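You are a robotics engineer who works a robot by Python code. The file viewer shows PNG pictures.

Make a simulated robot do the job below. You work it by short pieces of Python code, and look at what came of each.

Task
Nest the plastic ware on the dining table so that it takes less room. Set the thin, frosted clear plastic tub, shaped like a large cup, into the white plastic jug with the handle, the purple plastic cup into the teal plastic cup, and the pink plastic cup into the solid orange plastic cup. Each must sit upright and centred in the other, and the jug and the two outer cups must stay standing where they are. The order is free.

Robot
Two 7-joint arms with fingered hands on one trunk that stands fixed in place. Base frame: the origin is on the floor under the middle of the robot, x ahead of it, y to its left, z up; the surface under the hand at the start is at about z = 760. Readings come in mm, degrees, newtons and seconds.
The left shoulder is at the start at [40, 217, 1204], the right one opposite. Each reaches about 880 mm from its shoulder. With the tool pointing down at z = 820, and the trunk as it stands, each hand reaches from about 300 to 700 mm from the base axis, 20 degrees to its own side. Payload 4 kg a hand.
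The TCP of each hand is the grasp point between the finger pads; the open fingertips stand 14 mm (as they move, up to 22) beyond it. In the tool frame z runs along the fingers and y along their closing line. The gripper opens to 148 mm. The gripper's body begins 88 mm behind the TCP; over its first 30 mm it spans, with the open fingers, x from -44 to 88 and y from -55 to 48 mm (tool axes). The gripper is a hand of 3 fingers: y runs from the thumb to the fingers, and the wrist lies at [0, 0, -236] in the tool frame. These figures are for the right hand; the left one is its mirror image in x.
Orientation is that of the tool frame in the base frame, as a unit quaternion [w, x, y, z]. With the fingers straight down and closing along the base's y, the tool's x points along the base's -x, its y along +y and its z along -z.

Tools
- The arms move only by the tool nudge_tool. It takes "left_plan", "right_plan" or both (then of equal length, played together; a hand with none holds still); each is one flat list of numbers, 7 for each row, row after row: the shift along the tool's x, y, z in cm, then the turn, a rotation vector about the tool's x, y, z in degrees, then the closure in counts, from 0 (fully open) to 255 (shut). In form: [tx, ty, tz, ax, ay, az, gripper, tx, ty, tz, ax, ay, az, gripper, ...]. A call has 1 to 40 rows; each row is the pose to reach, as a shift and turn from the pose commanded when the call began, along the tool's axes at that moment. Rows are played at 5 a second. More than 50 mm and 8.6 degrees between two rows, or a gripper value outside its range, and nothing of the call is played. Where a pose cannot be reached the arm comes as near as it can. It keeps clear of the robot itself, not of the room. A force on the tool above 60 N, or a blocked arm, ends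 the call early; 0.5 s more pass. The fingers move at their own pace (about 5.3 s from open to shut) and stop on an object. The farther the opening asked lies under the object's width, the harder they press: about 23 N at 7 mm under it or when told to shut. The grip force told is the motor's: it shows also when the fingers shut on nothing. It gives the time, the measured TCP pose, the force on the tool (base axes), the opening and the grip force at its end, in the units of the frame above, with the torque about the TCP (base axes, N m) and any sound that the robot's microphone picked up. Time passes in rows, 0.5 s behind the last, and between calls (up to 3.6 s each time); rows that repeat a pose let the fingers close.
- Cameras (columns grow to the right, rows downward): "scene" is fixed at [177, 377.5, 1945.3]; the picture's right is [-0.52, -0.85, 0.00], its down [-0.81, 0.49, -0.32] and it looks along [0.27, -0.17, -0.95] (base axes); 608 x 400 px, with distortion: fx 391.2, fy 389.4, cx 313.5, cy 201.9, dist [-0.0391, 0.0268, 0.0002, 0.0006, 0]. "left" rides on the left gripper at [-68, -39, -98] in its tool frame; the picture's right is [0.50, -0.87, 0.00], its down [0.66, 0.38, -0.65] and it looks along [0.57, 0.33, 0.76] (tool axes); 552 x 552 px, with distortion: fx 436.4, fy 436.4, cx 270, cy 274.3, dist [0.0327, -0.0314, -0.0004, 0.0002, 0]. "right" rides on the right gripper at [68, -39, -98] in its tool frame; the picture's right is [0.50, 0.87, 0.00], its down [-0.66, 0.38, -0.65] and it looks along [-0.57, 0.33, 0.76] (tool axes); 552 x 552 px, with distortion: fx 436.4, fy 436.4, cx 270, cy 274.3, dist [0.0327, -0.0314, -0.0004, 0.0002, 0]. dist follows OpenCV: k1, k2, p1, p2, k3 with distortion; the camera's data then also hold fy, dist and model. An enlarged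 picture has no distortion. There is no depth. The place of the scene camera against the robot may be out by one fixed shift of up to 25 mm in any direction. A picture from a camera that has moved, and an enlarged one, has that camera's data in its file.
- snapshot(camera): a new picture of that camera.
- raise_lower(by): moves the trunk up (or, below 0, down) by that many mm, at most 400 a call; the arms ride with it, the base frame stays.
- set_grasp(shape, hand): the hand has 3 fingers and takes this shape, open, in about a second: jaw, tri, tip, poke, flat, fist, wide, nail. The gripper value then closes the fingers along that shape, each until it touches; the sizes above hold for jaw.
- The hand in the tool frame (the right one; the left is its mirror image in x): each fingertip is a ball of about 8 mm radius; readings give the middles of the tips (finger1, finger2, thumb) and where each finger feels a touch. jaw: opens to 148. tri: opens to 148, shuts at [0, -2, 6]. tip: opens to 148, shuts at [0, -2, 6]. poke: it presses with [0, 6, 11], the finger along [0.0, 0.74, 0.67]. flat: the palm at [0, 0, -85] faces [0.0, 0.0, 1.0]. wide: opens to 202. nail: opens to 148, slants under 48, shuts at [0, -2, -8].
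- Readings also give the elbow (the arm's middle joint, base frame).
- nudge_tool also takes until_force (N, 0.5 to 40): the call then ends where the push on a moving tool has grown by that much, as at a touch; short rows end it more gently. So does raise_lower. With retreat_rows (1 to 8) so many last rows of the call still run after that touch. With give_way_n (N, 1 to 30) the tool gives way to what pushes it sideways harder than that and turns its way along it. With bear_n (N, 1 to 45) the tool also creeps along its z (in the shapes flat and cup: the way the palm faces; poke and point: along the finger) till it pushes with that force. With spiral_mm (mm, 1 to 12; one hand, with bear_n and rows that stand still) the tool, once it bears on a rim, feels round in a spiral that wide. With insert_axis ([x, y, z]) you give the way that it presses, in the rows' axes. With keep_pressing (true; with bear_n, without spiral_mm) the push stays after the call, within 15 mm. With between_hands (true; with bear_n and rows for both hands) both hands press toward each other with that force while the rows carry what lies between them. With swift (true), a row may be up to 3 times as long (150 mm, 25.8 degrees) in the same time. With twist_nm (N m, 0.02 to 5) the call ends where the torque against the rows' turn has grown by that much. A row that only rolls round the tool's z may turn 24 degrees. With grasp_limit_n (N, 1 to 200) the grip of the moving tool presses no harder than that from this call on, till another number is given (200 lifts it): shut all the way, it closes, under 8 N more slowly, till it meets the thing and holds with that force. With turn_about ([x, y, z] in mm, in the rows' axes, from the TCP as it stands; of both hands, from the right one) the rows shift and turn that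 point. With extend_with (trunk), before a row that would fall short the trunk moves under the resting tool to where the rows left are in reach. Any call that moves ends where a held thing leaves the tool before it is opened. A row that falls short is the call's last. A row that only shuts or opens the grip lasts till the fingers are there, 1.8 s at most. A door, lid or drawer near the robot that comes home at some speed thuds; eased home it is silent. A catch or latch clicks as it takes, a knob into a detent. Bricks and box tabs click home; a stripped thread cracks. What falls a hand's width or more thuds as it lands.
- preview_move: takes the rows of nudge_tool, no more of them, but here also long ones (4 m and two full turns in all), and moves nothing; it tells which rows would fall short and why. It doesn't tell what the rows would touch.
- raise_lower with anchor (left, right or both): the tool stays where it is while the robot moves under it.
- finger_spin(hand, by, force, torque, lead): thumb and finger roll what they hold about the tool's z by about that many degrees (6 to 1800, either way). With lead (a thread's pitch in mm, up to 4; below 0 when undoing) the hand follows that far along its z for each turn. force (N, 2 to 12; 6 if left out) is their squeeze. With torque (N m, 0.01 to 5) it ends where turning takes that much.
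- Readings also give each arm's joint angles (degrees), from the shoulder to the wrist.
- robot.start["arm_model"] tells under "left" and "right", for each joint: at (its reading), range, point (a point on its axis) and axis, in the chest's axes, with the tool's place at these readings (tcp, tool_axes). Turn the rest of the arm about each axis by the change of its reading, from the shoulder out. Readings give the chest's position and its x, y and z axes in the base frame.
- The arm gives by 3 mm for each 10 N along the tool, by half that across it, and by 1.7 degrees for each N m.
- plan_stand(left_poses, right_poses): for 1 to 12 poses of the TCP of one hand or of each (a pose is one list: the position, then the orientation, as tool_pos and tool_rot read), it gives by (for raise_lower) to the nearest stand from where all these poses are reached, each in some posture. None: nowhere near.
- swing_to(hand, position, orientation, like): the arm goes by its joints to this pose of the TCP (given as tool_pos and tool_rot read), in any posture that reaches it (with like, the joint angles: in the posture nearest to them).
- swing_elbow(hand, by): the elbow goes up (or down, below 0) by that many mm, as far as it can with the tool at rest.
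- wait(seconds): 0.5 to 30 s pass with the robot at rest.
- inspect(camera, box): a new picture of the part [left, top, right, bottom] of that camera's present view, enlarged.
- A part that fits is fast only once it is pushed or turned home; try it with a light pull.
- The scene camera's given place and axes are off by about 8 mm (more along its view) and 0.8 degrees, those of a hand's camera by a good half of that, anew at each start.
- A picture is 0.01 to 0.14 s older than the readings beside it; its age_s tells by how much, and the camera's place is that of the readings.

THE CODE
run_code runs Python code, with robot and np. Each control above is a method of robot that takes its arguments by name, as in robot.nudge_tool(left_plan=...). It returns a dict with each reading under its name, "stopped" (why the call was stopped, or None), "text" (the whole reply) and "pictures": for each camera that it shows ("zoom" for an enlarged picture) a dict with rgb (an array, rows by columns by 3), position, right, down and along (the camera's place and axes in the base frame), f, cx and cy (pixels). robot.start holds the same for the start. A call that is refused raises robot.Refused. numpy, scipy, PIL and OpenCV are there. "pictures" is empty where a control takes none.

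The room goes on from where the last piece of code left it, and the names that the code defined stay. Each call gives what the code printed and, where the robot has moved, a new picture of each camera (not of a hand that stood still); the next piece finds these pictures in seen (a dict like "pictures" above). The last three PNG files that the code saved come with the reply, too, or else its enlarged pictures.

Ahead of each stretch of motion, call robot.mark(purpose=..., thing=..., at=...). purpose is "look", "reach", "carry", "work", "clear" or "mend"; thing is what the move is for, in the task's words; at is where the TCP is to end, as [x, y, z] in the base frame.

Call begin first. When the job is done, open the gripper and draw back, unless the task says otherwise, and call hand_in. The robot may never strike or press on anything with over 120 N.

Request:
begin()

```text
The code runs in /workdir/runs/start0.
t: 0.0
left_tool_pos: [490.3, 302.3, 1148.5]
left_tool_rot: [-0.001, 0.001, 1.0, -0.001]
left_ft_force: [0.2, -0.2, 0.7]
left_wrist_torque: [-0.03, 0.0, 0.02]
left_grip_width: 148.0
left_grasp_force: 0.0
left_shape: jaw
left_fingertips: [[-71.0, 40.5, 6.0], [71.2, 41.0, 5.5], [-0.3, -81.8, 6.0]]
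left_joint angles: [114.5, 49.3, -93.3, 93.9, -120.5, 130.8, -91.3]
left_elbow: [277.0, 474.3, 1311.2]
right_tool_pos: [519.1, -51.6, 1165.9]
right_tool_rot: [-0.001, 0.0, 1.0, -0.001]
right_ft_force: [-0.4, -0.6, -0.3]
right_wrist_torque: [-0.01, 0.02, -0.02]
right_grip_width: 148.1
right_grasp_force: 0.0
right_shape: jaw
right_fingertips: [[70.4, 41.6, 5.9], [-71.2, 41.5, 5.9], [-0.2, -82.2, 5.4]]
right_joint angles: [112.5, 15.7, -89.0, 78.4, -114.4, 125.8, 110.5]
right_elbow: [370.1, -286.8, 1342.6]
trunk travel left (down, up): [-375.0, 131.0]
chest position: [5.1, 1.7, 1203.3]
chest axes: [[1.0, 0.0, -0.0048], [0.0, 1.0, -0.0011], [0.0048, 0.0011, 1.0]]
at 0 s; pictures: scene, right, left
```

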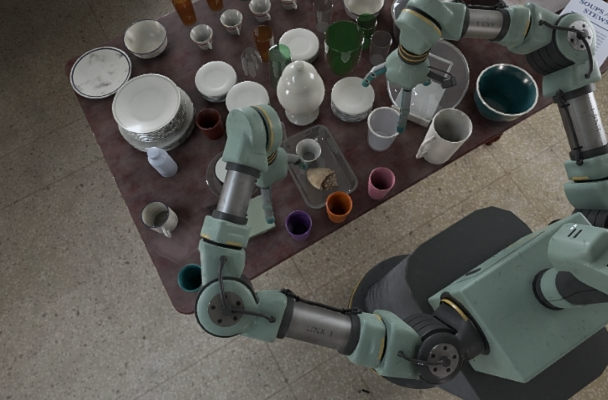

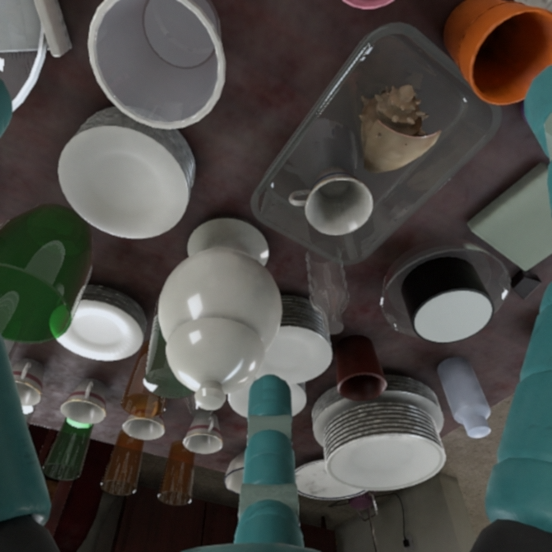

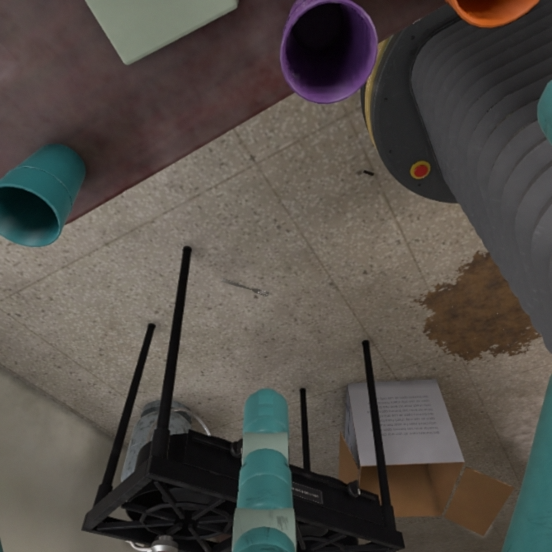

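```python
import json
S=robot.start
print(S.keys())
for k,v in S['pictures'].items():
    print(k,{a:b for a,b in v.items() if a!='rgb'})
print(S['arm_model'])
r=robot.inspect(camera='scene',box=[350,80,490,220])
z1=r['pictures']['zoom']; print({a:b for a,b in z1.items() if a!='rgb'},z1['rgb'].shape)
r=robot.inspect(camera='scene',box=[275,145,405,255]);z2=r['pictures']['zoom']
r=robot.inspect(camera='scene',box=[130,190,260,320]);z3=r['pictures']['zoom']
```

```text
dict_keys(['stopped', 'text', 't', 'left_tool_pos', 'left_tool_rot', 'left_ft_force', 'left_wrist_torque', 'left_grip_width', 'left_grasp_force', 'left_shape', 'left_fingertips', 'left_joint angles', 'left_elbow', 'right_tool_pos', 'right_tool_rot', 'right_ft_force', 'right_wrist_torque', 'right_grip_width', 'right_grasp_force', 'right_shape', 'right_fingertips', 'right_joint angles', 'right_elbow', 'trunk travel left (down, up)', 'chest position', 'chest axes', 'pictures', 'arm_model'])
scene {'position': array([ 177. ,  377.5, 1945.3]), 'right': array([-0.522, -0.853,  0.   ]), 'down': array([-0.8084,  0.4947, -0.319 ]), 'along': array([ 0.2721, -0.1665, -0.9477]), 'f': 391.2, 'cx': 313.5, 'cy': 201.9, 'fy': 389.4, 'dist': array([-0.0391,  0.0268,  0.0002,  0.0006,  0.    ]), 'model': 'radial', 'age_s': 0.015}
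right {'position': array([ 451.5,  -92.2, 1262.8]), 'right': array([-4.989e-01,  8.666e-01,  2.000e-04]), 'down': array([0.6562, 0.3776, 0.6533]), 'along': array([ 0.5662,  0.3261, -0.7571]), 'f': 436.4, 'cx': 270.0, 'cy': 274.3, 'fy': 436.4, 'dist': array([ 0.0327, -0.0314, -0.0004,  0.0002,  0.    ]), 'model': 'radial', 'age_s': 0.039}
left {'position': array([ 558.8,  264.2, 1244.6]), 'right': array([-0.4992, -0.8665,  0.0013]), 'down': array([-0.655 ,  0.3783,  0.6542]), 'along': array([-0.5673,  0.3257, -0.7563]), 'f': 436.4, 'cx': 270.0, 'cy': 274.3, 'fy': 436.4, 'dist': array([ 0.0327, -0.0314, -0.0004,  0.0002,  0.    ]), 'model': 'radial', 'age_s': 0.036}
{'left': {'at': [114.48, 49.31, -93.28, 93.9, -120.48, 130.82, -91.27], 'range': [[-66.0, 170.0], [-23.0, 147.0], [-147.0, 147.0], [2.0, 144.0], [-164.0, 164.0], [-164.0, 164.0], [-172.0, 172.0]], 'point': [[34.3, 145.0, 1.2], [34.3, 215.2, 1.2], [99.1, 298.2, 31.2], [271.9, 472.4, 109.2], [350.6, 431.5, 139.7], [477.1, 299.0, 186.0], [477.5, 299.1, 131.0]], 'axis': [[0.0, -1.0, -0.0011], [-0.4187, -0.001, 0.9081], [-0.5921, -0.7579, -0.2738], [0.3786, 0.0383, -0.9248], [-0.6694, 0.7013, -0.245], [-0.0241, 0.8652, 0.5009], [-0.0087, -0.0011, 1.0]], 'slides': [False, False, False, False, False, False, False], 'tcp': [479.1, 299.3, -49.7], 'tool_axes': [[-1.0, -0.0006, -0.0087], [-0.0006, 1.0, 0.0011], [0.0087, 0.0011, -1.0]]}, 'right': {'at': [112.47, 15.72, -89.04, 78.43, -114.43, 125.78, 110.48], 'range': [[-66.0, 170.0], [-23.0, 147.0], [-147.0, 147.0], [2.0, 144.0], [-164.0, 164.0], [-164.0, 164.0], [-172.0, 172.0]], 'point': [[34.3, -147.8, 0.8], [34.3, -217.9, 0.7], [131.5, -247.6, 41.5], [365.8, -288.1, 140.2], [427.5, -222.9, 167.6], [506.2, -55.1, 204.2], [506.6, -55.0, 149.2]], 'axis': [[0.0, -1.0, -0.0011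], [0.3866, 0.001, -0.9222], [0.8878, -0.2713, 0.3719], [-0.3908, -0.0173, 0.9203], [0.4164, 0.8883, 0.1935], [-0.2989, 0.8122, -0.5009], [0.0081, 0.0021, -1.0]], 'slides': [False, False, False, False, False, False, False], 'tcp': [508.1, -54.6, -31.5], 'tool_axes': [[-1.0, 0.0, -0.0081], [0.0, 1.0, 0.0021], [0.0081, 0.0021, -1.0]]}}
{'position': array([ 177. ,  377.5, 1945.3]), 'right': array([-0.522, -0.853,  0.   ]), 'down': array([-0.8084,  0.4947, -0.319 ]), 'along': array([ 0.2721, -0.1665, -0.9477]), 'f': 1094.2, 'cx': 3.9, 'cy': 345.6, 'age_s': 0.015} (397, 608, 3)
at 0 s; pictures: 002_zoom.png, 003_zoom.png, 004_zoom.png
```

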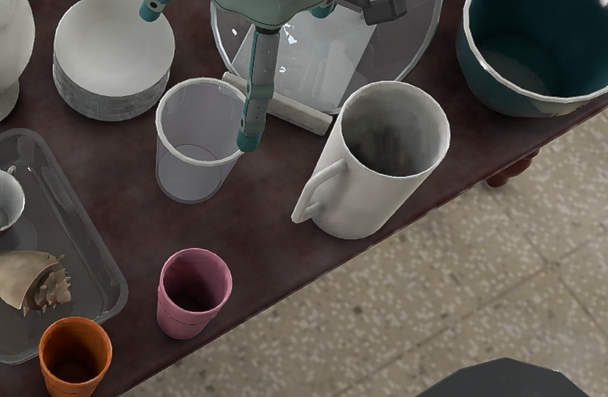

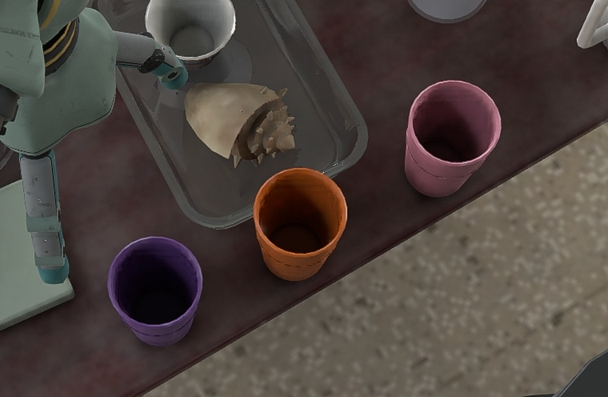

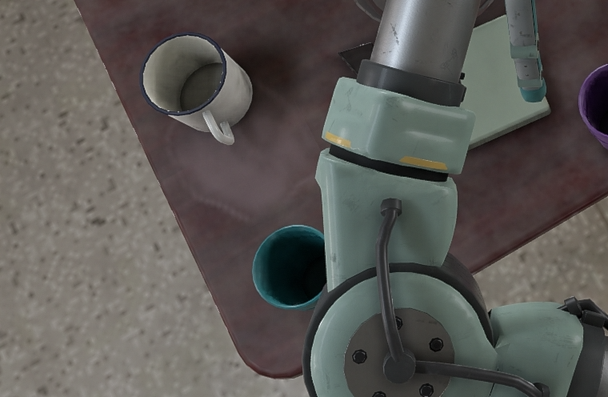

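```python
import cv2
from PIL import Image, ImageDraw
from scipy.spatial.transform import Rotation as Rot
from scipy.optimize import least_squares
def proj(c,P):
    P=np.atleast_2d(np.array(P,float))-c['position']
    x=P@c['right'];y=P@c['down'];z=P@c['along']
    x=x/z;y=y/z
    if 'dist' in c:
        k1,k2,p1,p2,k3=c['dist'];r2=x*x+y*y
        k=1+k1*r2+k2*r2*r2+k3*r2**3
        x,y=x*k+2*p1*x*y+p2*(r2+2*x*x),y*k+p1*(r2+2*y*y)+2*p2*x*y
    return np.c_[c['cx']+c['f']*x,c['cy']+c.get('fy',c['f'])*y]
def ray(c,uv):
    uv=np.atleast_2d(np.array(uv,float))
    K=np.array([[c['f'],0,c['cx']],[0,c.get('fy',c['f']),c['cy']],[0,0,1]])
    n=cv2.undistortPoints(uv.reshape(-1,1,2),K,np.array(c.get('dist',np.zeros(5)),float)).reshape(-1,2)
    return n[:,:1]*c['right']+n[:,1:]*c['down']+c['along']
def onz(c,uv,z):
    d=ray(c,uv);return c['position']+d*((z-c['position'][2])/d[:,2:3])
def zoom(cam,box):
    return robot.inspect(camera=cam,box=[int(b) for b in box])['pictures']['zoom']
def save(ims,name):
    h=max(i.shape[0] for i in ims)
    Image.fromarray(np.hstack([np.pad(i,((0,h-i.shape[0]),(0,0),(0,0))) for i in ims]).astype(np.uint8)).save(name)
Z={}
Z['s_tub']=zoom('scene',[355,100,425,156])
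Z['s_jug']=zoom('scene',[405,100,490,170])
Z['s_pink']=zoom('scene',[320,160,405,228])
Z['s_pur']=zoom('scene',[275,185,365,245])
Z['s_teal']=zoom('scene',[160,255,225,305])
Z['r_tub']=zoom('right',[70,0,240,170])
Z['r_or']=zoom('right',[420,0,552,132])
Z['l_pur']=zoom('left',[265,0,395,130])
Z['l_teal']=zoom('left',[0,130,130,260])
for k,v in Z.items(): print(k,v['rgb'].shape,v['f'],v['cx'],v['cy'])
save([Z[k]['rgb'] for k in ['s_tub','s_jug']],'a.png')
save([Z[k]['rgb'] for k in ['s_pink','s_pur']],'b.png')
save([Z[k]['rgb'] for k in ['l_pur','l_teal']],'c.png')
```

```text
s_tub (397, 608, 3) 2735.4 -233.0 719.3
s_jug (397, 608, 3) 2181.9 -447.9 575.6
s_pink (397, 608, 3) 2267.8 19.3 244.5
s_pur (397, 608, 3) 2571.4 261.3 111.7
s_teal (397, 608, 3) 3047.4 1252.3 -416.6
r_tub (552, 552, 3) 1425.3 649.1 889.0
r_or (552, 552, 3) 1833.5 -624.4 1143.9
l_pur (552, 552, 3) 1862.5 21.2 1162.5
l_teal (552, 552, 3) 1862.5 1144.8 612.1
at 0 s; pictures: a.png, b.png, c.png
```

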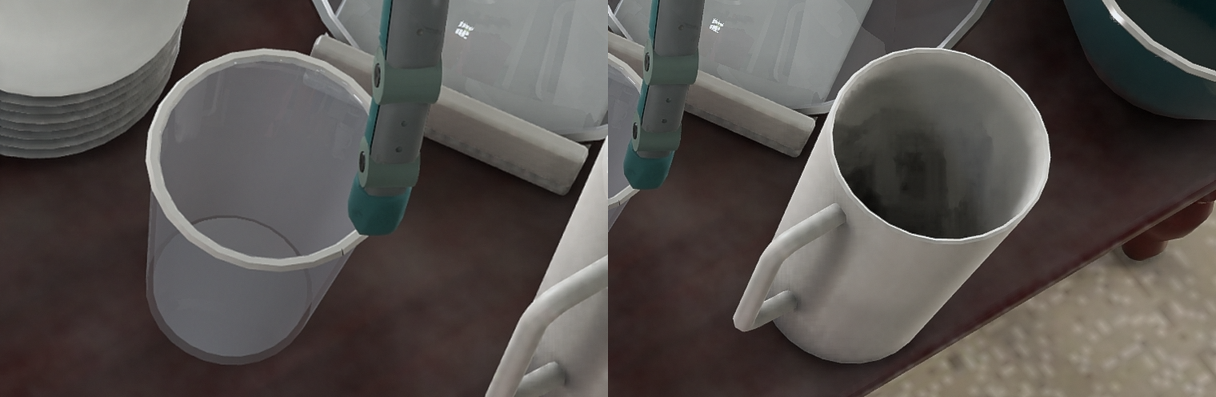

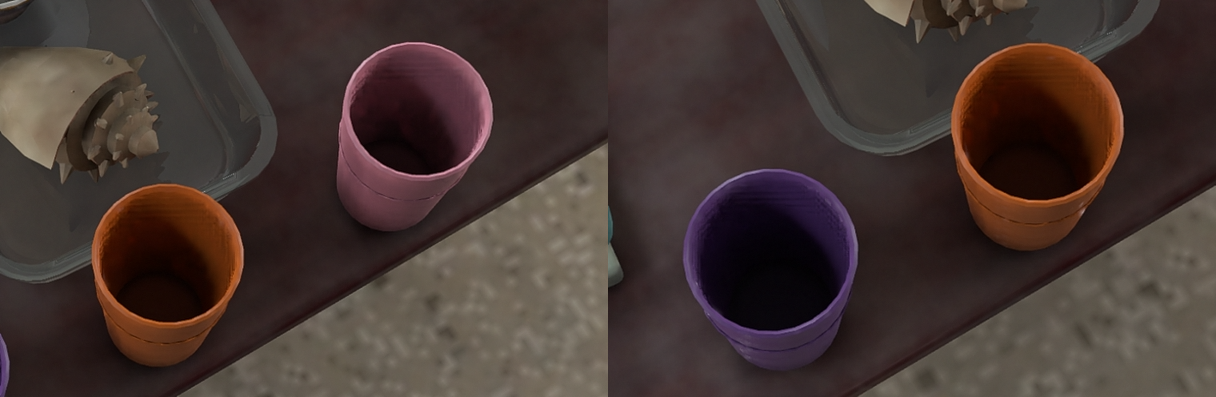

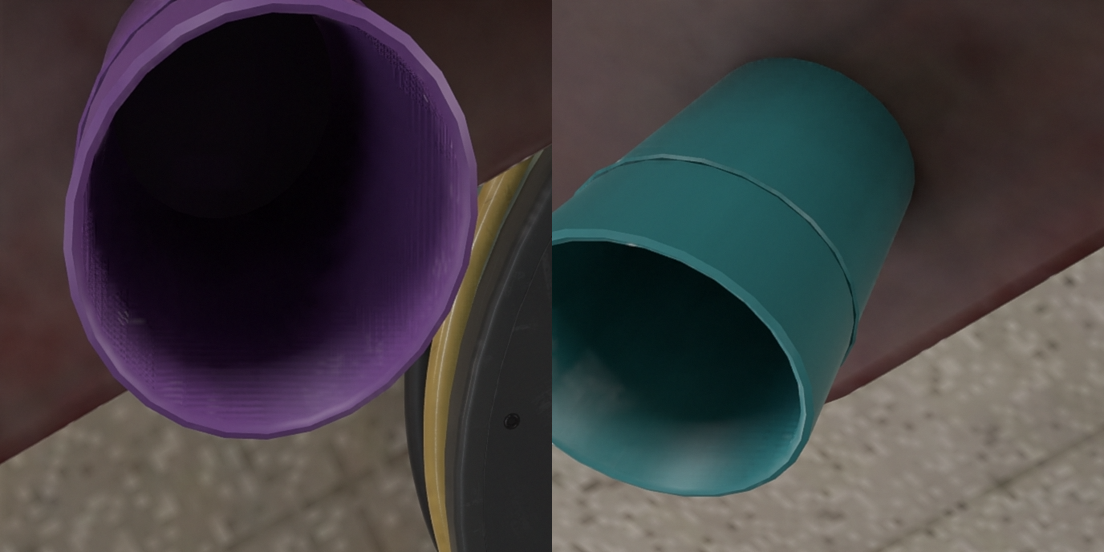

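```python
save([Z[k]['rgb'] for k in ['r_tub','r_or']],'a.png')
save([Z[k]['rgb'] for k in ['s_teal']],'b.png')
Z['s_all']=zoom('scene',[250,20,550,240])
save([Z['s_all']['rgb']],'c.png')
```

```text
at 0 s; pictures: a.png, b.png, c.png
```

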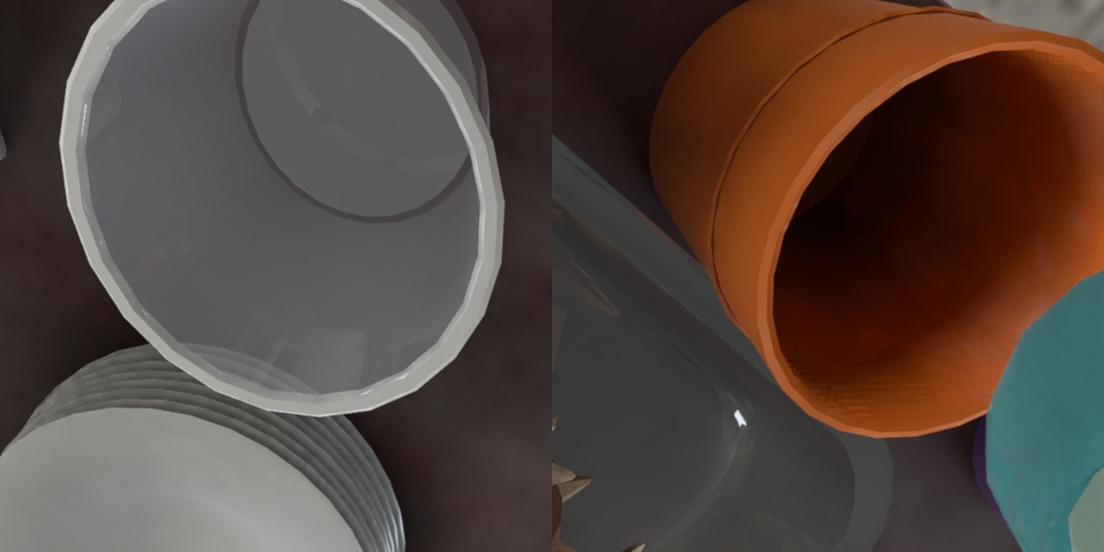

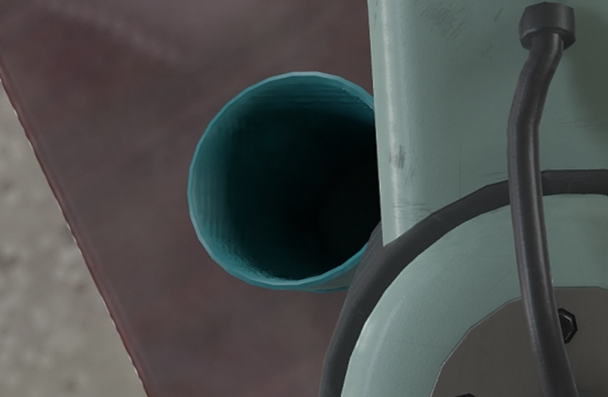

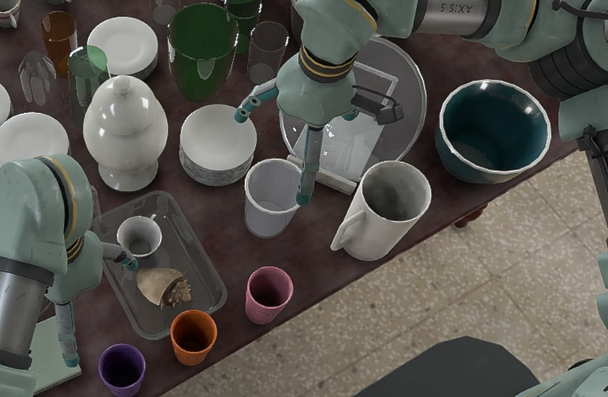

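```python
def A(l,dx=0): return np.array(l,float)-[dx,0]
obs={
'tub':[('s_tub',A([(146,160),(151,125),(172,88),(208,60),(263,48),(313,56),(355,80),(160,205),(187,241),(230,264),(282,271),(330,260),(362,238)])),
 ('r_tub',A([(60,145),(67,80),(90,20),(68,210),(92,270),(130,323),(190,377),(255,407),(320,416),(370,411),(415,392),(455,358),(484,313),(502,262),(505,205),(495,145),(470,85),(437,40)]))],
'tub_b':[('s_tub',A([(147,290),(157,322),(185,352),(230,364),(275,355),(303,330)])),('r_tub',A([(236,65),(243,115),(268,165),(310,205),(372,222),(430,210),(468,180),(489,110),(480,55)]))],
'jug':[('s_jug',A([(833,140),(840,100),(870,63),(920,47),(975,58),(1020,88),(1045,125),(1050,165),(1035,205),(1000,232),(945,244),(895,230),(855,200),(838,168)],608))],
'jug_b':[('s_jug',A([(778,330),(810,353),(850,362),(885,358),(912,342)],608))],
'pink':[('s_pink',A([(343,105),(352,75),(380,50),(415,42),(455,53),(483,80),(493,115),(485,148),(462,171),(425,181),(385,172),(355,145)]))],
'pink_b':[('s_pink',A([(337,185),(345,210),(365,226),(390,231),(420,222)]))],
'or':[('s_pink',A([(92,255),(100,220),(125,195),(165,184),(205,193),(233,220),(244,255),(236,290),(210,317),(168,329),(125,315),(100,288)])),
 ('r_or',A([(757,310),(763,255),(785,195),(825,135),(880,85),(945,50),(1010,34),(1070,40),(765,360),(790,400),(835,428),(885,438),(940,432),(985,412)],552))],
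'or_b':[('s_pink',A([(115,345),(135,361),(160,366),(190,358)])),('r_or',A([(650,150),(658,105),(685,55),(730,12)],552))],
'pur':[('s_pur',A([(683,255),(692,215),(725,180),(770,169),(815,180),(847,212),(858,252),(848,295),(815,328),(770,339),(725,327),(695,297)],608)),
 ('l_pur',A([(64,245),(68,190),(85,130),(120,70),(170,25),(235,0),(390,22),(435,65),(465,120),(478,185),(472,258),(445,325),(405,378),(350,418),(290,435),(230,438),(170,420),(120,385),(85,335)]))],
'teal':[('s_teal',A([(188,190),(198,145),(225,105),(265,80),(305,71),(345,80),(372,97),(195,228),(215,260),(250,284),(290,290),(330,280),(360,258)])),
 ('l_teal',A([(560,229),(610,231),(665,246),(720,273),(765,310),(795,355),(811,405),(808,445),(785,475),(745,493),(700,496),(650,491),(600,475),(560,450)],552))],
'teal_b':[('l_teal',A([(750,63),(785,57),(830,68),(875,95),(905,135),(915,175)],552))],
}
def circ(P):
    P=P[:,:2];m=P.mean(0)
    s=np.linalg.lstsq(np.c_[2*(P-m),np.ones(len(P))],((P-m)**2).sum(1),rcond=None)[0]
    x0=[*(s[:2]+m),np.sqrt(s[2]+s[0]**2+s[1]**2)]
    f=least_squares(lambda x:np.linalg.norm(P-x[:2],axis=1)-x[2],x0)
    return np.r_[f.x,np.std(f.fun)]
np.set_printoptions(precision=1,suppress=True,linewidth=160)
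for k,o in obs.items():
    for z in ([750,760,770] if k.endswith('_b') else [860,880,900,920,960]):
        print(k,z,*[(c,circ(onz(Z[c],p,z))) for c,p in o])
```

```text
tub 860 ('s_tub', array([ 597.4, -145.6,   56.6,    0.6])) ('r_tub', array([ 593.5, -121. ,   57.9,    0.2]))
tub 880 ('s_tub', array([ 589.7, -136. ,   55.6,    0.6])) ('r_tub', array([ 586.4, -119.5,   55. ,    0.2]))
tub 900 ('s_tub', array([ 582. , -126.3,   54.5,    0.6])) ('r_tub', array([ 579.4, -118.1,   52.1,    0.2]))
tub 920 ('s_tub', array([ 574.2, -116.7,   53.5,    0.6])) ('r_tub', array([ 572.3, -116.7,   49.2,    0.2]))
tub 960 ('s_tub', array([558.7, -97.4,  51.4,   0.6])) ('r_tub', array([ 558.2, -113.8,   43.5,    0.2]))
tub_b 750 ('s_tub', array([ 590.8, -140. ,   40.4,    0.3])) ('r_tub', array([ 588.3, -119.2,   40.1,    0.5]))
tub_b 760 ('s_tub', array([ 587.4, -135.6,   40.1,    0.3])) ('r_tub', array([ 585.6, -118.7,   39.3,    0.5]))
tub_b 770 ('s_tub', array([ 583.9, -131.3,   39.8,    0.3])) ('r_tub', array([ 582.9, -118.2,   38.6,    0.4]))
jug 860 ('s_jug', array([ 477.8, -321. ,   61.6,    0.8]))
jug 880 ('s_jug', array([ 472.3, -308.2,   60.5,    0.8]))
jug 900 ('s_jug', array([ 466.7, -295.3,   59.3,    0.7]))
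jug 920 ('s_jug', array([ 461.2, -282.4,   58.2,    0.7]))
jug 960 ('s_jug', array([ 450.1, -256.7,   55.9,    0.7]))
jug_b 750 ('s_jug', array([ 465.4, -285.4,   55.3,    0.2]))
jug_b 760 ('s_jug', array([ 463. , -279.9,   54.9,    0.2]))
jug_b 770 ('s_jug', array([ 460.6, -274.3,   54.4,    0.2]))
pink 860 ('s_pink', array([443.2, -26.4,  38.6,   0.2]))
pink 880 ('s_pink', array([438.3, -19. ,  37.9,   0.2]))
pink 900 ('s_pink', array([433.4, -11.5,  37.2,   0.2]))
pink 920 ('s_pink', array([428.5,  -4.1,  36.5,   0.1]))
pink 960 ('s_pink', array([418.7,  10.8,  35.1,   0.1]))
pink_b 750 ('s_pink', array([443. , -27.1,  28.2,   0.3]))
pink_b 760 ('s_pink', array([440.8, -23.7,  28. ,   0.3]))
pink_b 770 ('s_pink', array([438.6, -20.3,  27.7,   0.3]))
or 860 ('s_pink', array([444.7, 126. ,  38.5,   0.2])) ('r_or', array([439.3, 142. ,  38.2,   0.2]))
or 880 ('s_pink', array([439.7, 130.6,  37.8,   0.2])) ('r_or', array([439.9, 130.3,  36.3,   0.2]))
or 900 ('s_pink', array([434.8, 135.2,  37.1,   0.2])) ('r_or', array([440.5, 118.7,  34.4,   0.2]))
or 920 ('s_pink', array([429.9, 139.9,  36.4,   0.2])) ('r_or', array([441.1, 107.1,  32.5,   0.2]))
or 960 ('s_pink', array([420. , 149.1,  34.9,   0.2])) ('r_or', array([442.3,  83.8,  28.7,   0.1]))
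or_b 750 ('s_pink', array([446.6, 122.4,  31. ,   0.1])) ('r_or', array([438.5, 142. ,  28.3,   0. ]))
or_b 760 ('s_pink', array([444.3, 124.5,  30.7,   0.1])) ('r_or', array([438.8, 137.5,  27.8,   0. ]))
or_b 770 ('s_pink', array([442.1, 126.6,  30.4,   0.1])) ('r_or', array([439. , 132.9,  27.2,   0. ]))
pur 860 ('s_pur', array([455.6, 257.7,  38.6,   0.3])) ('l_pur', array([449.9, 271.7,  39.5,   0.3]))
pur 880 ('s_pur', array([450.4, 259.9,  37.8,   0.3])) ('l_pur', array([455.6, 271.3,  37.4,   0.3]))
pur 900 ('s_pur', array([445.3, 262.1,  37.1,   0.3])) ('l_pur', array([461.2, 270.9,  35.4,   0.3]))
pur 920 ('s_pur', array([440.2, 264.3,  36.4,   0.3])) ('l_pur', array([466.9, 270.5,  33.3,   0.3]))
pur 960 ('s_pur', array([429.9, 268.7,  35. ,   0.3])) ('l_pur', array([478.2, 269.8,  29.2,   0.2]))
teal 860 ('s_teal', array([475.6, 590.3,  37.9,   0.3])) ('l_teal', array([467. , 614.1,  39. ,   0.4]))
teal 880 ('s_teal', array([470.1, 586.4,  37.2,   0.3])) ('l_teal', array([471.8, 595.9,  37. ,   0.4]))
teal 900 ('s_teal', array([464.6, 582.4,  36.5,   0.3])) ('l_teal', array([476.5, 577.7,  35. ,   0.4]))
teal 920 ('s_teal', array([459.1, 578.5,  35.8,   0.3])) ('l_teal', array([481.3, 559.5,  32.9,   0.4]))
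teal 960 ('s_teal', array([448.1, 570.7,  34.4,   0.3])) ('l_teal', array([490.9, 523.1,  28.9,   0.3]))
teal_b 750 ('l_teal', array([468.3, 610.3,  28.3,   0.1]))
teal_b 760 ('l_teal', array([470.1, 603.3,  27.8,   0.1]))
teal_b 770 ('l_teal', array([471.9, 596.3,  27.2,   0.1]))
at 0 s; pictures: none, as the robot has not moved
```

```python
def corr(c,e):
    M=np.c_[c['right'],c['down'],c['along']]
    U,_,Vt=np.linalg.svd(M);M=U@Vt
    d=dict(c);d['position']=c['position']+M@e[:3]
    M2=M@Rot.from_rotvec(np.radians(e[3:])).as_matrix()
    d['right'],d['down'],d['along']=M2.T
    return d
def cres(c,pts,C):
    P=onz(c,pts,C[2]);a=np.arctan2(P[:,1]-C[1],P[:,0]-C[0])
    f=lambda a:proj(c,np.c_[C[0]+C[3]*np.cos(a),C[1]+C[3]*np.sin(a),np.full(len(a),C[2])])
    q=f(a);t=f(a+1e-3)-q;t/=np.linalg.norm(t,axis=1)[:,None]
    return ((pts-q)[:,0]*t[:,1]-(pts-q)[:,1]*t[:,0])/c['f']*1000  # mrad
OB=[]
for k,o in obs.items():
    for c,p in o: OB.append((c[0],c,k,p))
par=dict(tz=760.,ch=115.,cr=38.,cb=28.,th=125.,tr=54.,tb=40.,jh=158.,jr=58.,jb=55.)
for k,xy in dict(tub=(586,-120),jug=(462,-268),pink=(441,-10),pur=(452,271),teal=(470,602),**{'or':(441,137)}).items():
    par[k+'x'],par[k+'y']=map(float,xy)
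def getC(p,k):
    b=k.endswith('_b');n=k[:-2] if b else k
    t={'tub':'t','jug':'j'}.get(n,'c')
    return np.array([p[n+'x'],p[n+'y'],p['tz']+(0 if b else p[t+'h']),p[t+('b' if b else 'r')]])
E={k:np.zeros(6) for k in 'slr'}
SIG={'s':np.array([14,14,16,.6,.6,.6]),'l':np.array([3,3,4,.35,.35,.35]),'r':np.array([3,3,4,.35,.35,.35])}
EXTRA=[]
def bundle(verbose=True):
    global par,E
    ks=list(par)
    def un(x): return dict(zip(ks,x)),{k:x[len(ks)+6*i:len(ks)+6*i+6] for i,k in enumerate('slr')}
    def f(x):
        p,e=un(x);R=[e[k]/SIG[k] for k in e]+[[(p['tz']-760)/6]]
        for cam,c,k,pts in OB:
            s=(0.5 if cam=='s' else 0.9)*(2 if k.endswith('_b') else 1)*max(1,np.sqrt(len(pts)/12))
            R.append(cres(corr(Z[c],e[cam]),pts,getC(p,k))/s)
        for g in EXTRA:R.append(g(p,e))
        return np.concatenate(R)
    s=least_squares(f,np.r_[[par[k] for k in ks],E['s'],E['l'],E['r']],loss='soft_l1',x_scale='jac')
    par,E=un(s.x);sd=np.sqrt(np.diag(np.linalg.pinv(s.jac.T@s.jac)))
    if verbose:
        print('cost',s.cost,len(s.fun));print({k:(round(float(par[k]),1),round(float(sd[i]),1)) for i,k in enumerate(ks)})
        for k in E:print(k,np.round(E[k],2).tolist())
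bundle()
for k,box in dict(s_rh=[350,20,470,140],s_lh=[215,100,325,235]).items(): Z[k]=zoom('scene',box)
def Rq(q): return Rot.from_quat([q[1],q[2],q[3],q[0]])
ims=[]
for k,h in (('s_rh','right'),('s_lh','left')):
    T=np.array(S[h+'_tool_pos'])+Rq(S[h+'_tool_rot']).apply(np.array(S[h+'_fingertips']))
    im=Z[k]['rgb'].copy()
    for u in proj(corr(Z[k],E['s']),T): cv2.circle(im,tuple(int(round(a)) for a in u),3,(255,0,0),-1)
    ims.append(im)
save(ims,'a.png')
```

```text
cost 36.698004158635854 199
{'tz': (757.5, 5.5), 'ch': (110.8, 1.7), 'cr': (38.1, 0.4), 'cb': (28.0, 0.7), 'th': (125.2, 1.6), 'tr': (55.4, 0.6), 'tb': (40.2, 0.5), 'jh': (170.7, 3.9), 'jr': (57.3, 0.7), 'jb': (50.6, 1.9), 'tubx': (589.5, 3.8), 'tuby': (-118.4, 3.6), 'jugx': (461.1, 4.3), 'jugy': (-261.5, 5.1), 'pinkx': (441.4, 3.8), 'pinky': (-9.0, 3.0), 'purx': (451.4, 3.8), 'pury': (272.9, 3.2), 'tealx': (468.6, 4.3), 'tealy': (605.3, 5.7), 'orx': (441.5, 3.8), 'ory': (141.9, 2.8)}
s [2.79, -1.58, -6.46, -0.5, -0.73, -0.44]
l [1.45, -1.95, 4.29, -0.16, -0.26, -0.01]
r [0.89, 5.41, -2.71, -0.01, -0.11, -0.01]
at 0 s; pictures: a.png
```

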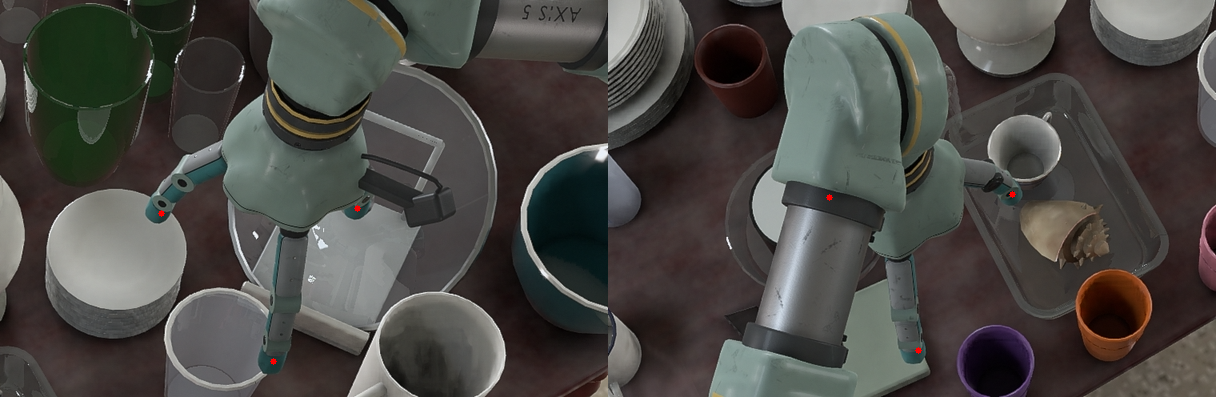

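```python
def tips(R,h): return np.array(R[h+'_tool_pos'])+Rq(R[h+'_tool_rot']).apply(np.array(R[h+'_fingertips']))
TR,TL=tips(S,'right'),tips(S,'left')
EXTRA.append(lambda p,e:((proj(corr(Z['s_rh'],e['s']),TR)-[[271,362],[158,211],[358,207]])/2.5).ravel())
EXTRA.append(lambda p,e:((proj(corr(Z['s_lh'],e['s']),TL[[1,2]])-[[305,351],[403,194]])/2.5).ravel())
bundle()
from scipy.interpolate import BSpline
last=S
def down(yaw): return Rot.from_euler('z',yaw,degrees=True)*Rq([0,0,1,0])
def cnt(w): return float(np.clip(255*(1-w/148),0,255))
G={'left':0.,'right':0.}
def rows(h,way,R1=None,g=None,v=160,n=None,gspan=(0,1),rspan=(0,1)):
    p0=np.array(last[h+'_tool_pos']);R0=Rq(last[h+'_tool_rot'])
    P=np.vstack([p0]+[np.array(w,float) for w in way]);k=min(2,len(P)-1)
    sp=BSpline(np.r_[[0]*k,np.linspace(0,1,len(P)-k+1),[1]*k],P,k)
    Q=sp(np.linspace(0,1,600));L=np.r_[0,np.cumsum(np.linalg.norm(np.diff(Q,axis=0),axis=1))]
    rv=np.zeros(3) if R1 is None else (R0.inv()*R1).as_rotvec(degrees=True)
    if n is None:n=int(min(40,max(3,np.ceil(L[-1]/v*5),np.ceil(np.linalg.norm(rv)/5/(rspan[1]-rspan[0])))))
    g0=G[h];g=g0 if g is None else g;out=[];W=[]
    for i in range(1,n+1):
        s=(1-np.cos(np.pi*i/n))/2
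        q=np.array([np.interp(s*L[-1],L,Q[:,j]) for j in range(3)]);W.append(q)
        sg=np.clip((i/n-gspan[0])/(gspan[1]-gspan[0]),0,1);sr=np.clip((s-rspan[0])/(rspan[1]-rspan[0]),0,1)
        out.append([*(R0.inv().apply(q-p0)/10),*(rv*sr),g0+(g-g0)*sg])
    return np.array(out),np.array(W)
def show(r,h):
    print('\n'.join(l for l in r['text'].splitlines() if not l.startswith(('left_' if h=='right' else 'right_','chest axes','trunk'))))
def play(h,rw,**kw):
    global last
    last=robot.nudge_tool(**{h+'_plan':[float(x) for x in np.array(rw).ravel()]},**kw)
    G[h]=float(np.array(rw)[-1][-1]);show(last,h);return last
def go(h,way,R1=None,g=None,v=160,n=None,gspan=(0,1),rspan=(0,1),**kw):
    return play(h,rows(h,way,R1,g,v,n,gspan,rspan)[0],**kw)
def mark(p,t,at): robot.mark(purpose=p,thing=t,at=[float(a) for a in at])
C=getC(par,'pur');tgt=[C[0],C[1],C[2]+55]
mark('reach','purple plastic cup',[C[0],C[1],C[2]-6])
go('left',[tgt],down(0),cnt(106));
```

```text
cost 37.6588313412431 209
{'tz': (758.8, 4.1), 'ch': (110.4, 1.5), 'cr': (37.9, 0.2), 'cb': (27.8, 0.6), 'th': (124.6, 1.3), 'tr': (55.1, 0.4), 'tb': (40.0, 0.4), 'jh': (169.9, 3.6), 'jr': (57.0, 0.5), 'jb': (50.3, 1.9), 'tubx': (588.3, 2.0), 'tuby': (-118.5, 2.1), 'jugx': (460.6, 2.1), 'jugy': (-260.9, 3.6), 'pinkx': (440.9, 1.6), 'pinky': (-9.7, 1.7), 'purx': (450.7, 1.7), 'pury': (270.7, 1.6), 'tealx': (467.8, 2.4), 'tealy': (601.5, 3.0), 'orx': (441.0, 1.6), 'ory': (140.4, 1.4)}
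s [5.12, -2.28, -1.4, -0.51, -0.75, -0.45]
l [3.61, -2.52, 4.9, -0.16, -0.22, -0.01]
r [0.87, 4.22, -2.23, -0.01, -0.1, -0.02]
t: 3.2
left_tool_pos: [450.4, 269.6, 925.8]
left_tool_rot: [-0.001, 0.001, 1.0, -0.001]
left_ft_force: [-0.4, 1.1, -0.2]
left_wrist_torque: [0.01, -0.03, 0.0]
left_grip_width: 104.7
left_grasp_force: 0.1
left_shape: jaw
left_fingertips: [[-53.1, 30.1, 6.3], [53.2, 30.0, 6.8], [-0.1, -60.5, 6.0]]
left_joint angles: [84.6, 53.7, -90.2, 113.3, -128.1, 105.2, -63.4]
left_elbow: [279.7, 493.8, 1180.7]
left joints allow a turn about the tool's z of: [120.0, -260.0]
chest position: [5.0, 1.6, 1203.3]
at 3 s; pictures: scene, left
```

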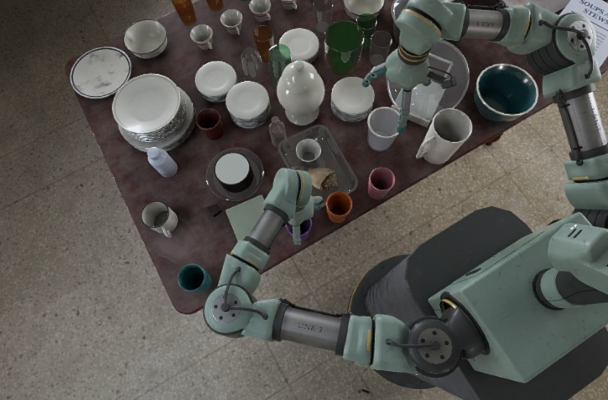

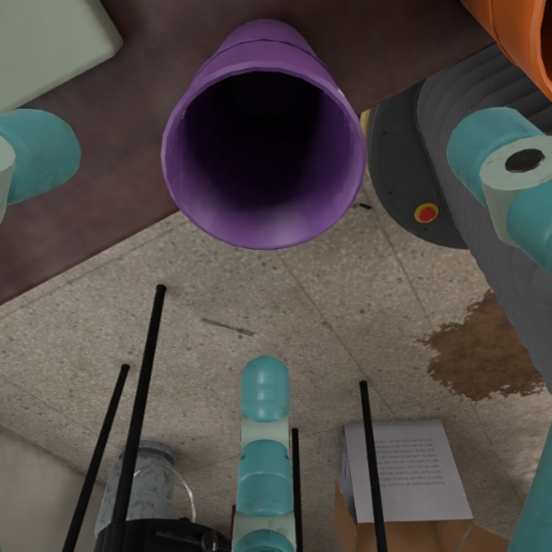

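```python
def ring(C,n=90):
    a=np.linspace(0,2*np.pi,n,endpoint=False);return np.c_[C[0]+C[3]*np.cos(a),C[1]+C[3]*np.sin(a),np.full(n,C[2])]
def zfor(cam,Cs,name,pad=12):
    c=robot.snapshot(camera=cam)['pictures'][cam]
    u=np.vstack([proj(corr(c,E[cam[0]]),ring(C)) for C in Cs]);H,W=c['rgb'].shape[:2]
    lo=np.maximum(u.min(0)-pad,0);hi=np.minimum(u.max(0)+pad,[W,H])
    Z[name]=zoom(cam,[*lo,*hi]);return Z[name]
def over(name,Cs,n=36):
    im=Z[name]['rgb'].copy()
    for C in Cs:
        for u in proj(corr(Z[name],E[name[0]]),ring(C,n)):
            if np.abs(u).max()<5000: cv2.circle(im,tuple(int(round(a)) for a in u),1,(255,255,0),-1)
    return im
both=lambda k:[getC(par,k),getC(par,k+'_b')]
zfor('left',both('pur'),'l_pur2');zfor('scene',both('teal'),'s_teal2',6)
save([over('l_pur2',both('pur')),over('s_teal2',both('teal'))],'a.png')
save([Z['l_pur2']['rgb']],'b.png');save([Z['s_teal2']['rgb']],'c.png')
Z['l_f1']=seen['left'];RL1=last
print(proj(corr(seen['left'],E['l']),tips(last,'left')),proj(seen['left'],tips(last,'left')))
```

```text
[[ 38.9 150. ]
 [265.  378.5]
 [478.2 152.9]] [[ 61.8 146.6]
 [272.7 370.2]
 [481.2 149.7]]
at 3 s; pictures: a.png, b.png, c.png
```

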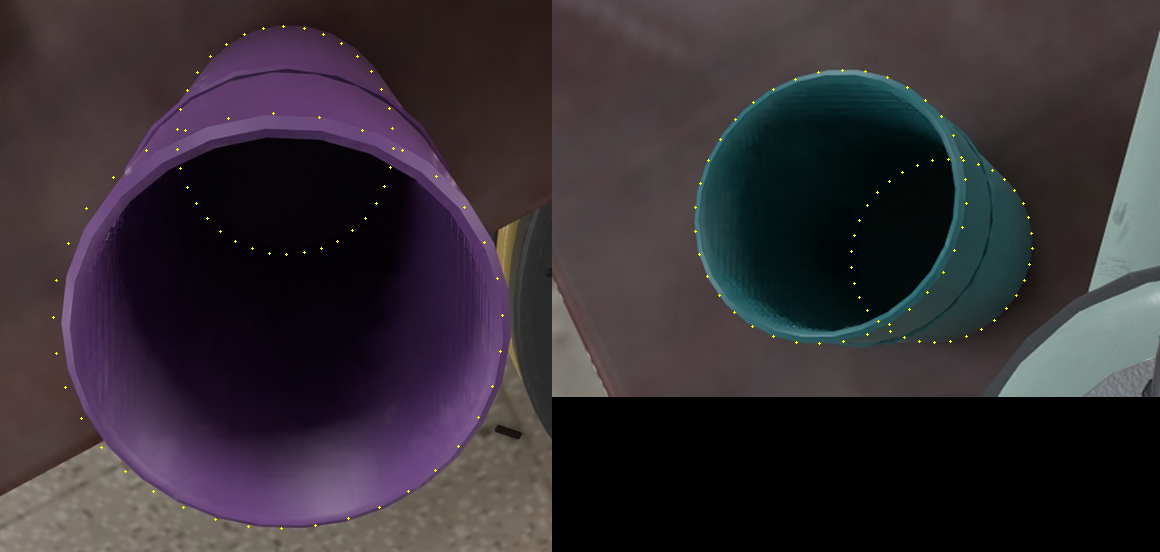

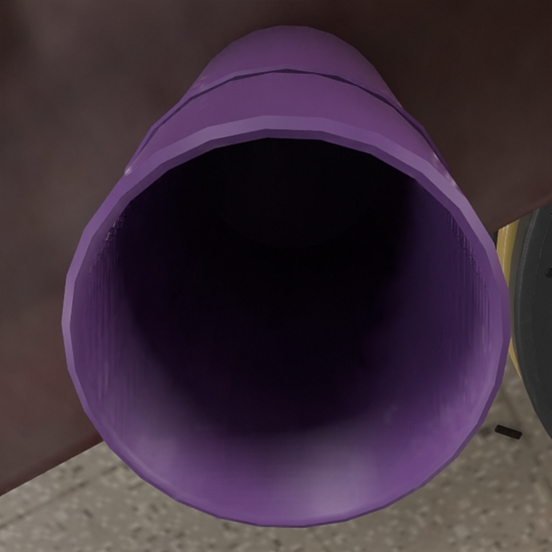

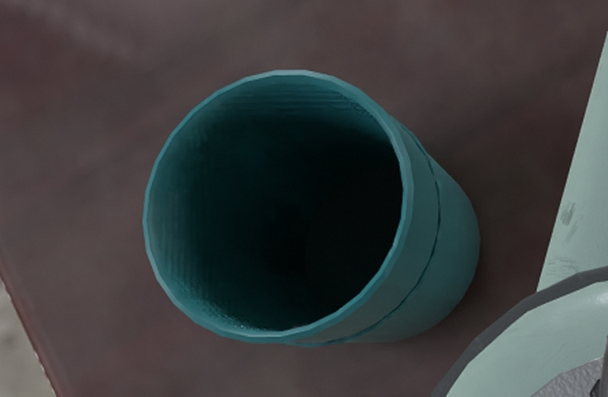

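```python
OB.append(('l','l_pur2','pur',A([(62,320),(67,275),(87,225),(125,177),(165,146),(220,123),(275,116),(335,121),(400,146),(455,187),(492,240),(508,290),(510,350),(494,412),(460,463),(412,499),(355,521),(290,528),(230,521),(170,497),(118,458),(80,400)])))
OB.append(('l','l_pur2','pur_b',A([(225,48),(255,31),(290,26),(325,32),(352,47)])))
OB.append(('s','s_teal2','teal',A([(143,215),(152,168),(180,120),(225,85),(280,70),(335,76),(380,107),(408,155),(413,205),(397,258),(360,302),(310,331),(260,341),(210,330),(170,297),(149,255)])))
OB.append(('s','s_teal2','teal_b',A([(465,194),(478,225),(478,265),(462,302),(432,328)])))
TL1=tips(RL1,'left')
EXTRA.append(lambda p,e:((proj(corr(Z['l_f1'],e['l']),TL1)-[[44,146],[265,378],[483,148]])/[[5,5],[1.5,3],[5,5]]).ravel())
bundle()
C=getC(par,'pur')
go('left',[[C[0],C[1],C[2]+25],[C[0],C[1],C[2]-6]],down(0),cnt(94),v=70,until_force=8)
print(last['stopped'])
if not last['stopped']:
    play('left',[[0,0,0,0,0,0,cnt(55)]]*3,grasp_limit_n=8)
```

```text
cost 59.27972380350352 263
{'tz': (760.1, 1.9), 'ch': (110.3, 1.2), 'cr': (37.8, 0.1), 'cb': (27.9, 0.3), 'th': (124.2, 1.1), 'tr': (55.0, 0.3), 'tb': (39.9, 0.4), 'jh': (169.1, 3.4), 'jr': (56.9, 0.4), 'jb': (50.3, 1.8), 'tubx': (588.1, 1.4), 'tuby': (-118.3, 1.3), 'jugx': (461.3, 1.8), 'jugy': (-260.9, 2.7), 'pinkx': (440.7, 1.1), 'pinky': (-10.0, 0.9), 'purx': (449.7, 0.8), 'pury': (269.9, 0.6), 'tealx': (465.9, 1.3), 'tealy': (599.5, 1.2), 'orx': (440.4, 0.9), 'ory': (139.8, 0.7)}
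s [5.67, -1.64, 0.55, -0.48, -0.73, -0.62]
l [2.03, -1.98, 4.6, -0.24, 0.2, 0.04]
r [0.99, 4.45, -2.6, -0.0, -0.03, -0.13]
t: 6.1
left_tool_pos: [449.9, 268.5, 863.2]
left_tool_rot: [0.001, 0.0, 1.0, 0.003]
left_ft_force: [-0.4, 0.0, 0.5]
left_wrist_torque: [0.01, -0.02, -0.02]
left_grip_width: 94.7
left_grasp_force: 0.1
left_shape: jaw
left_fingertips: [[-47.8, 28.3, 6.6], [47.9, 28.1, 6.1], [0.3, -54.6, 6.1]]
left_joint angles: [77.2, 52.5, -91.8, 111.1, -132.2, 98.3, -60.4]
left_elbow: [275.7, 485.6, 1148.5]
left joints allow a turn about the tool's z of: [120.0, -260.0]
chest position: [5.0, 1.7, 1203.3]
None
t: 7.4
left_tool_pos: [449.7, 268.8, 863.4]
left_tool_rot: [0.001, 0.0, 1.0, 0.003]
left_ft_force: [-0.8, 0.3, 0.0]
left_mean force: [0.05, -0.05, -0.02]
left_wrist_torque: [0.0, 0.01, -0.04]
left_grip_width: 65.4
left_grasp_force: 8.5
left_shape: jaw
left_fingertips: [[-36.3, 20.0, 5.7], [34.8, 19.8, 5.7], [0.1, -39.4, 5.8]]
left_touch: [[-30.9, 18.6, 4.8], [29.8, 17.4, 4.7], [-0.4, -35.1, 5.1]]
left_joint angles: [77.2, 52.6, -91.8, 111.1, -132.2, 98.3, -60.4]
left_elbow: [279.5, 489.1, 1147.6]
left joints allow a turn about the tool's z of: [120.0, -260.0]
chest position: [5.0, 1.6, 1203.3]
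at 7 s; pictures: scene, left
```

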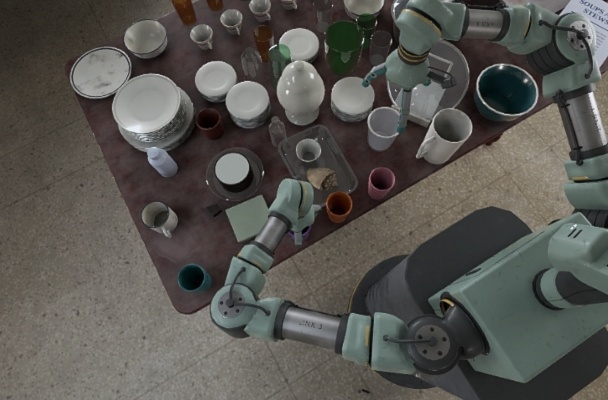

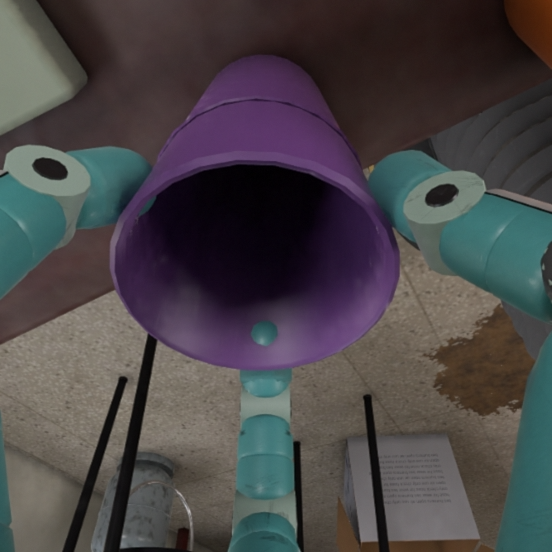

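```python
Z['l_g']=seen['left'];RLG=last
C=getC(par,'teal')
mark('carry','purple plastic cup',[C[0],C[1],C[2]+28])
p=np.array(last['left_tool_pos'])
go('left',[[p[0],p[1],1005],[C[0],C[1]-40,1020],[C[0],C[1],992]],down(0),v=150);
```

```text
t: 10.8
left_tool_pos: [463.0, 600.4, 990.5]
left_tool_rot: [-0.001, -0.001, 1.0, -0.001]
left_ft_force: [1.4, 0.3, -0.6]
left_wrist_torque: [-0.01, 0.0, 0.03]
left_grip_width: 65.4
left_grasp_force: 7.9
left_shape: jaw
left_fingertips: [[-36.3, 20.0, 5.7], [34.8, 19.8, 5.7], [0.1, -39.4, 5.8]]
left_touch: [[-31.1, 18.2, 5.0], [30.0, 18.7, 5.3], [1.1, -34.2, 5.5]]
left_joint angles: [99.5, 71.5, -98.8, 68.5, -123.2, 111.0, -129.2]
left_elbow: [183.3, 554.5, 1224.6]
left joints allow a turn about the tool's z of: [40.0, -320.0]
chest position: [4.9, 2.2, 1203.2]
at 11 s; pictures: scene, left
```

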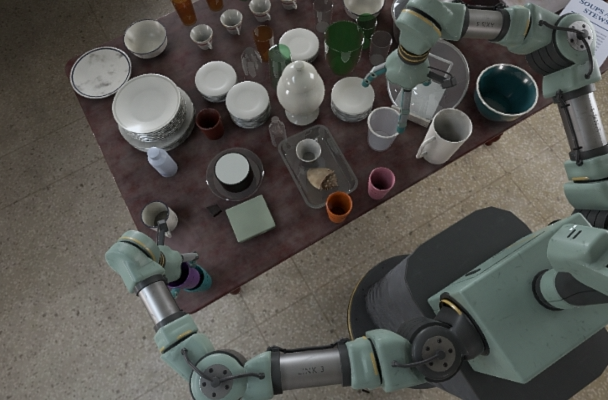

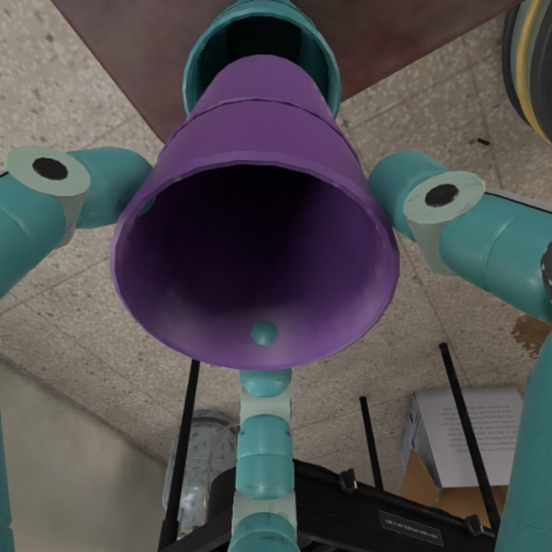

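```python
Z['l_t3']=zoom('left',[170,0,355,185]);Z['l_p3']=zoom('left',[100,85,410,395])
save([Z['l_t3']['rgb']],'a.png');save([Z['l_p3']['rgb']],'b.png')
p=np.array(last['left_tool_pos'])
save([over('l_t3',[getC(par,'teal'),[p[0],p[1],p[2]-103,27.9]]),over('l_p3',[[p[0],p[1],p[2]+7,37.8]])],'c.png')
```

```text
at 11 s; pictures: a.png, b.png, c.png
```

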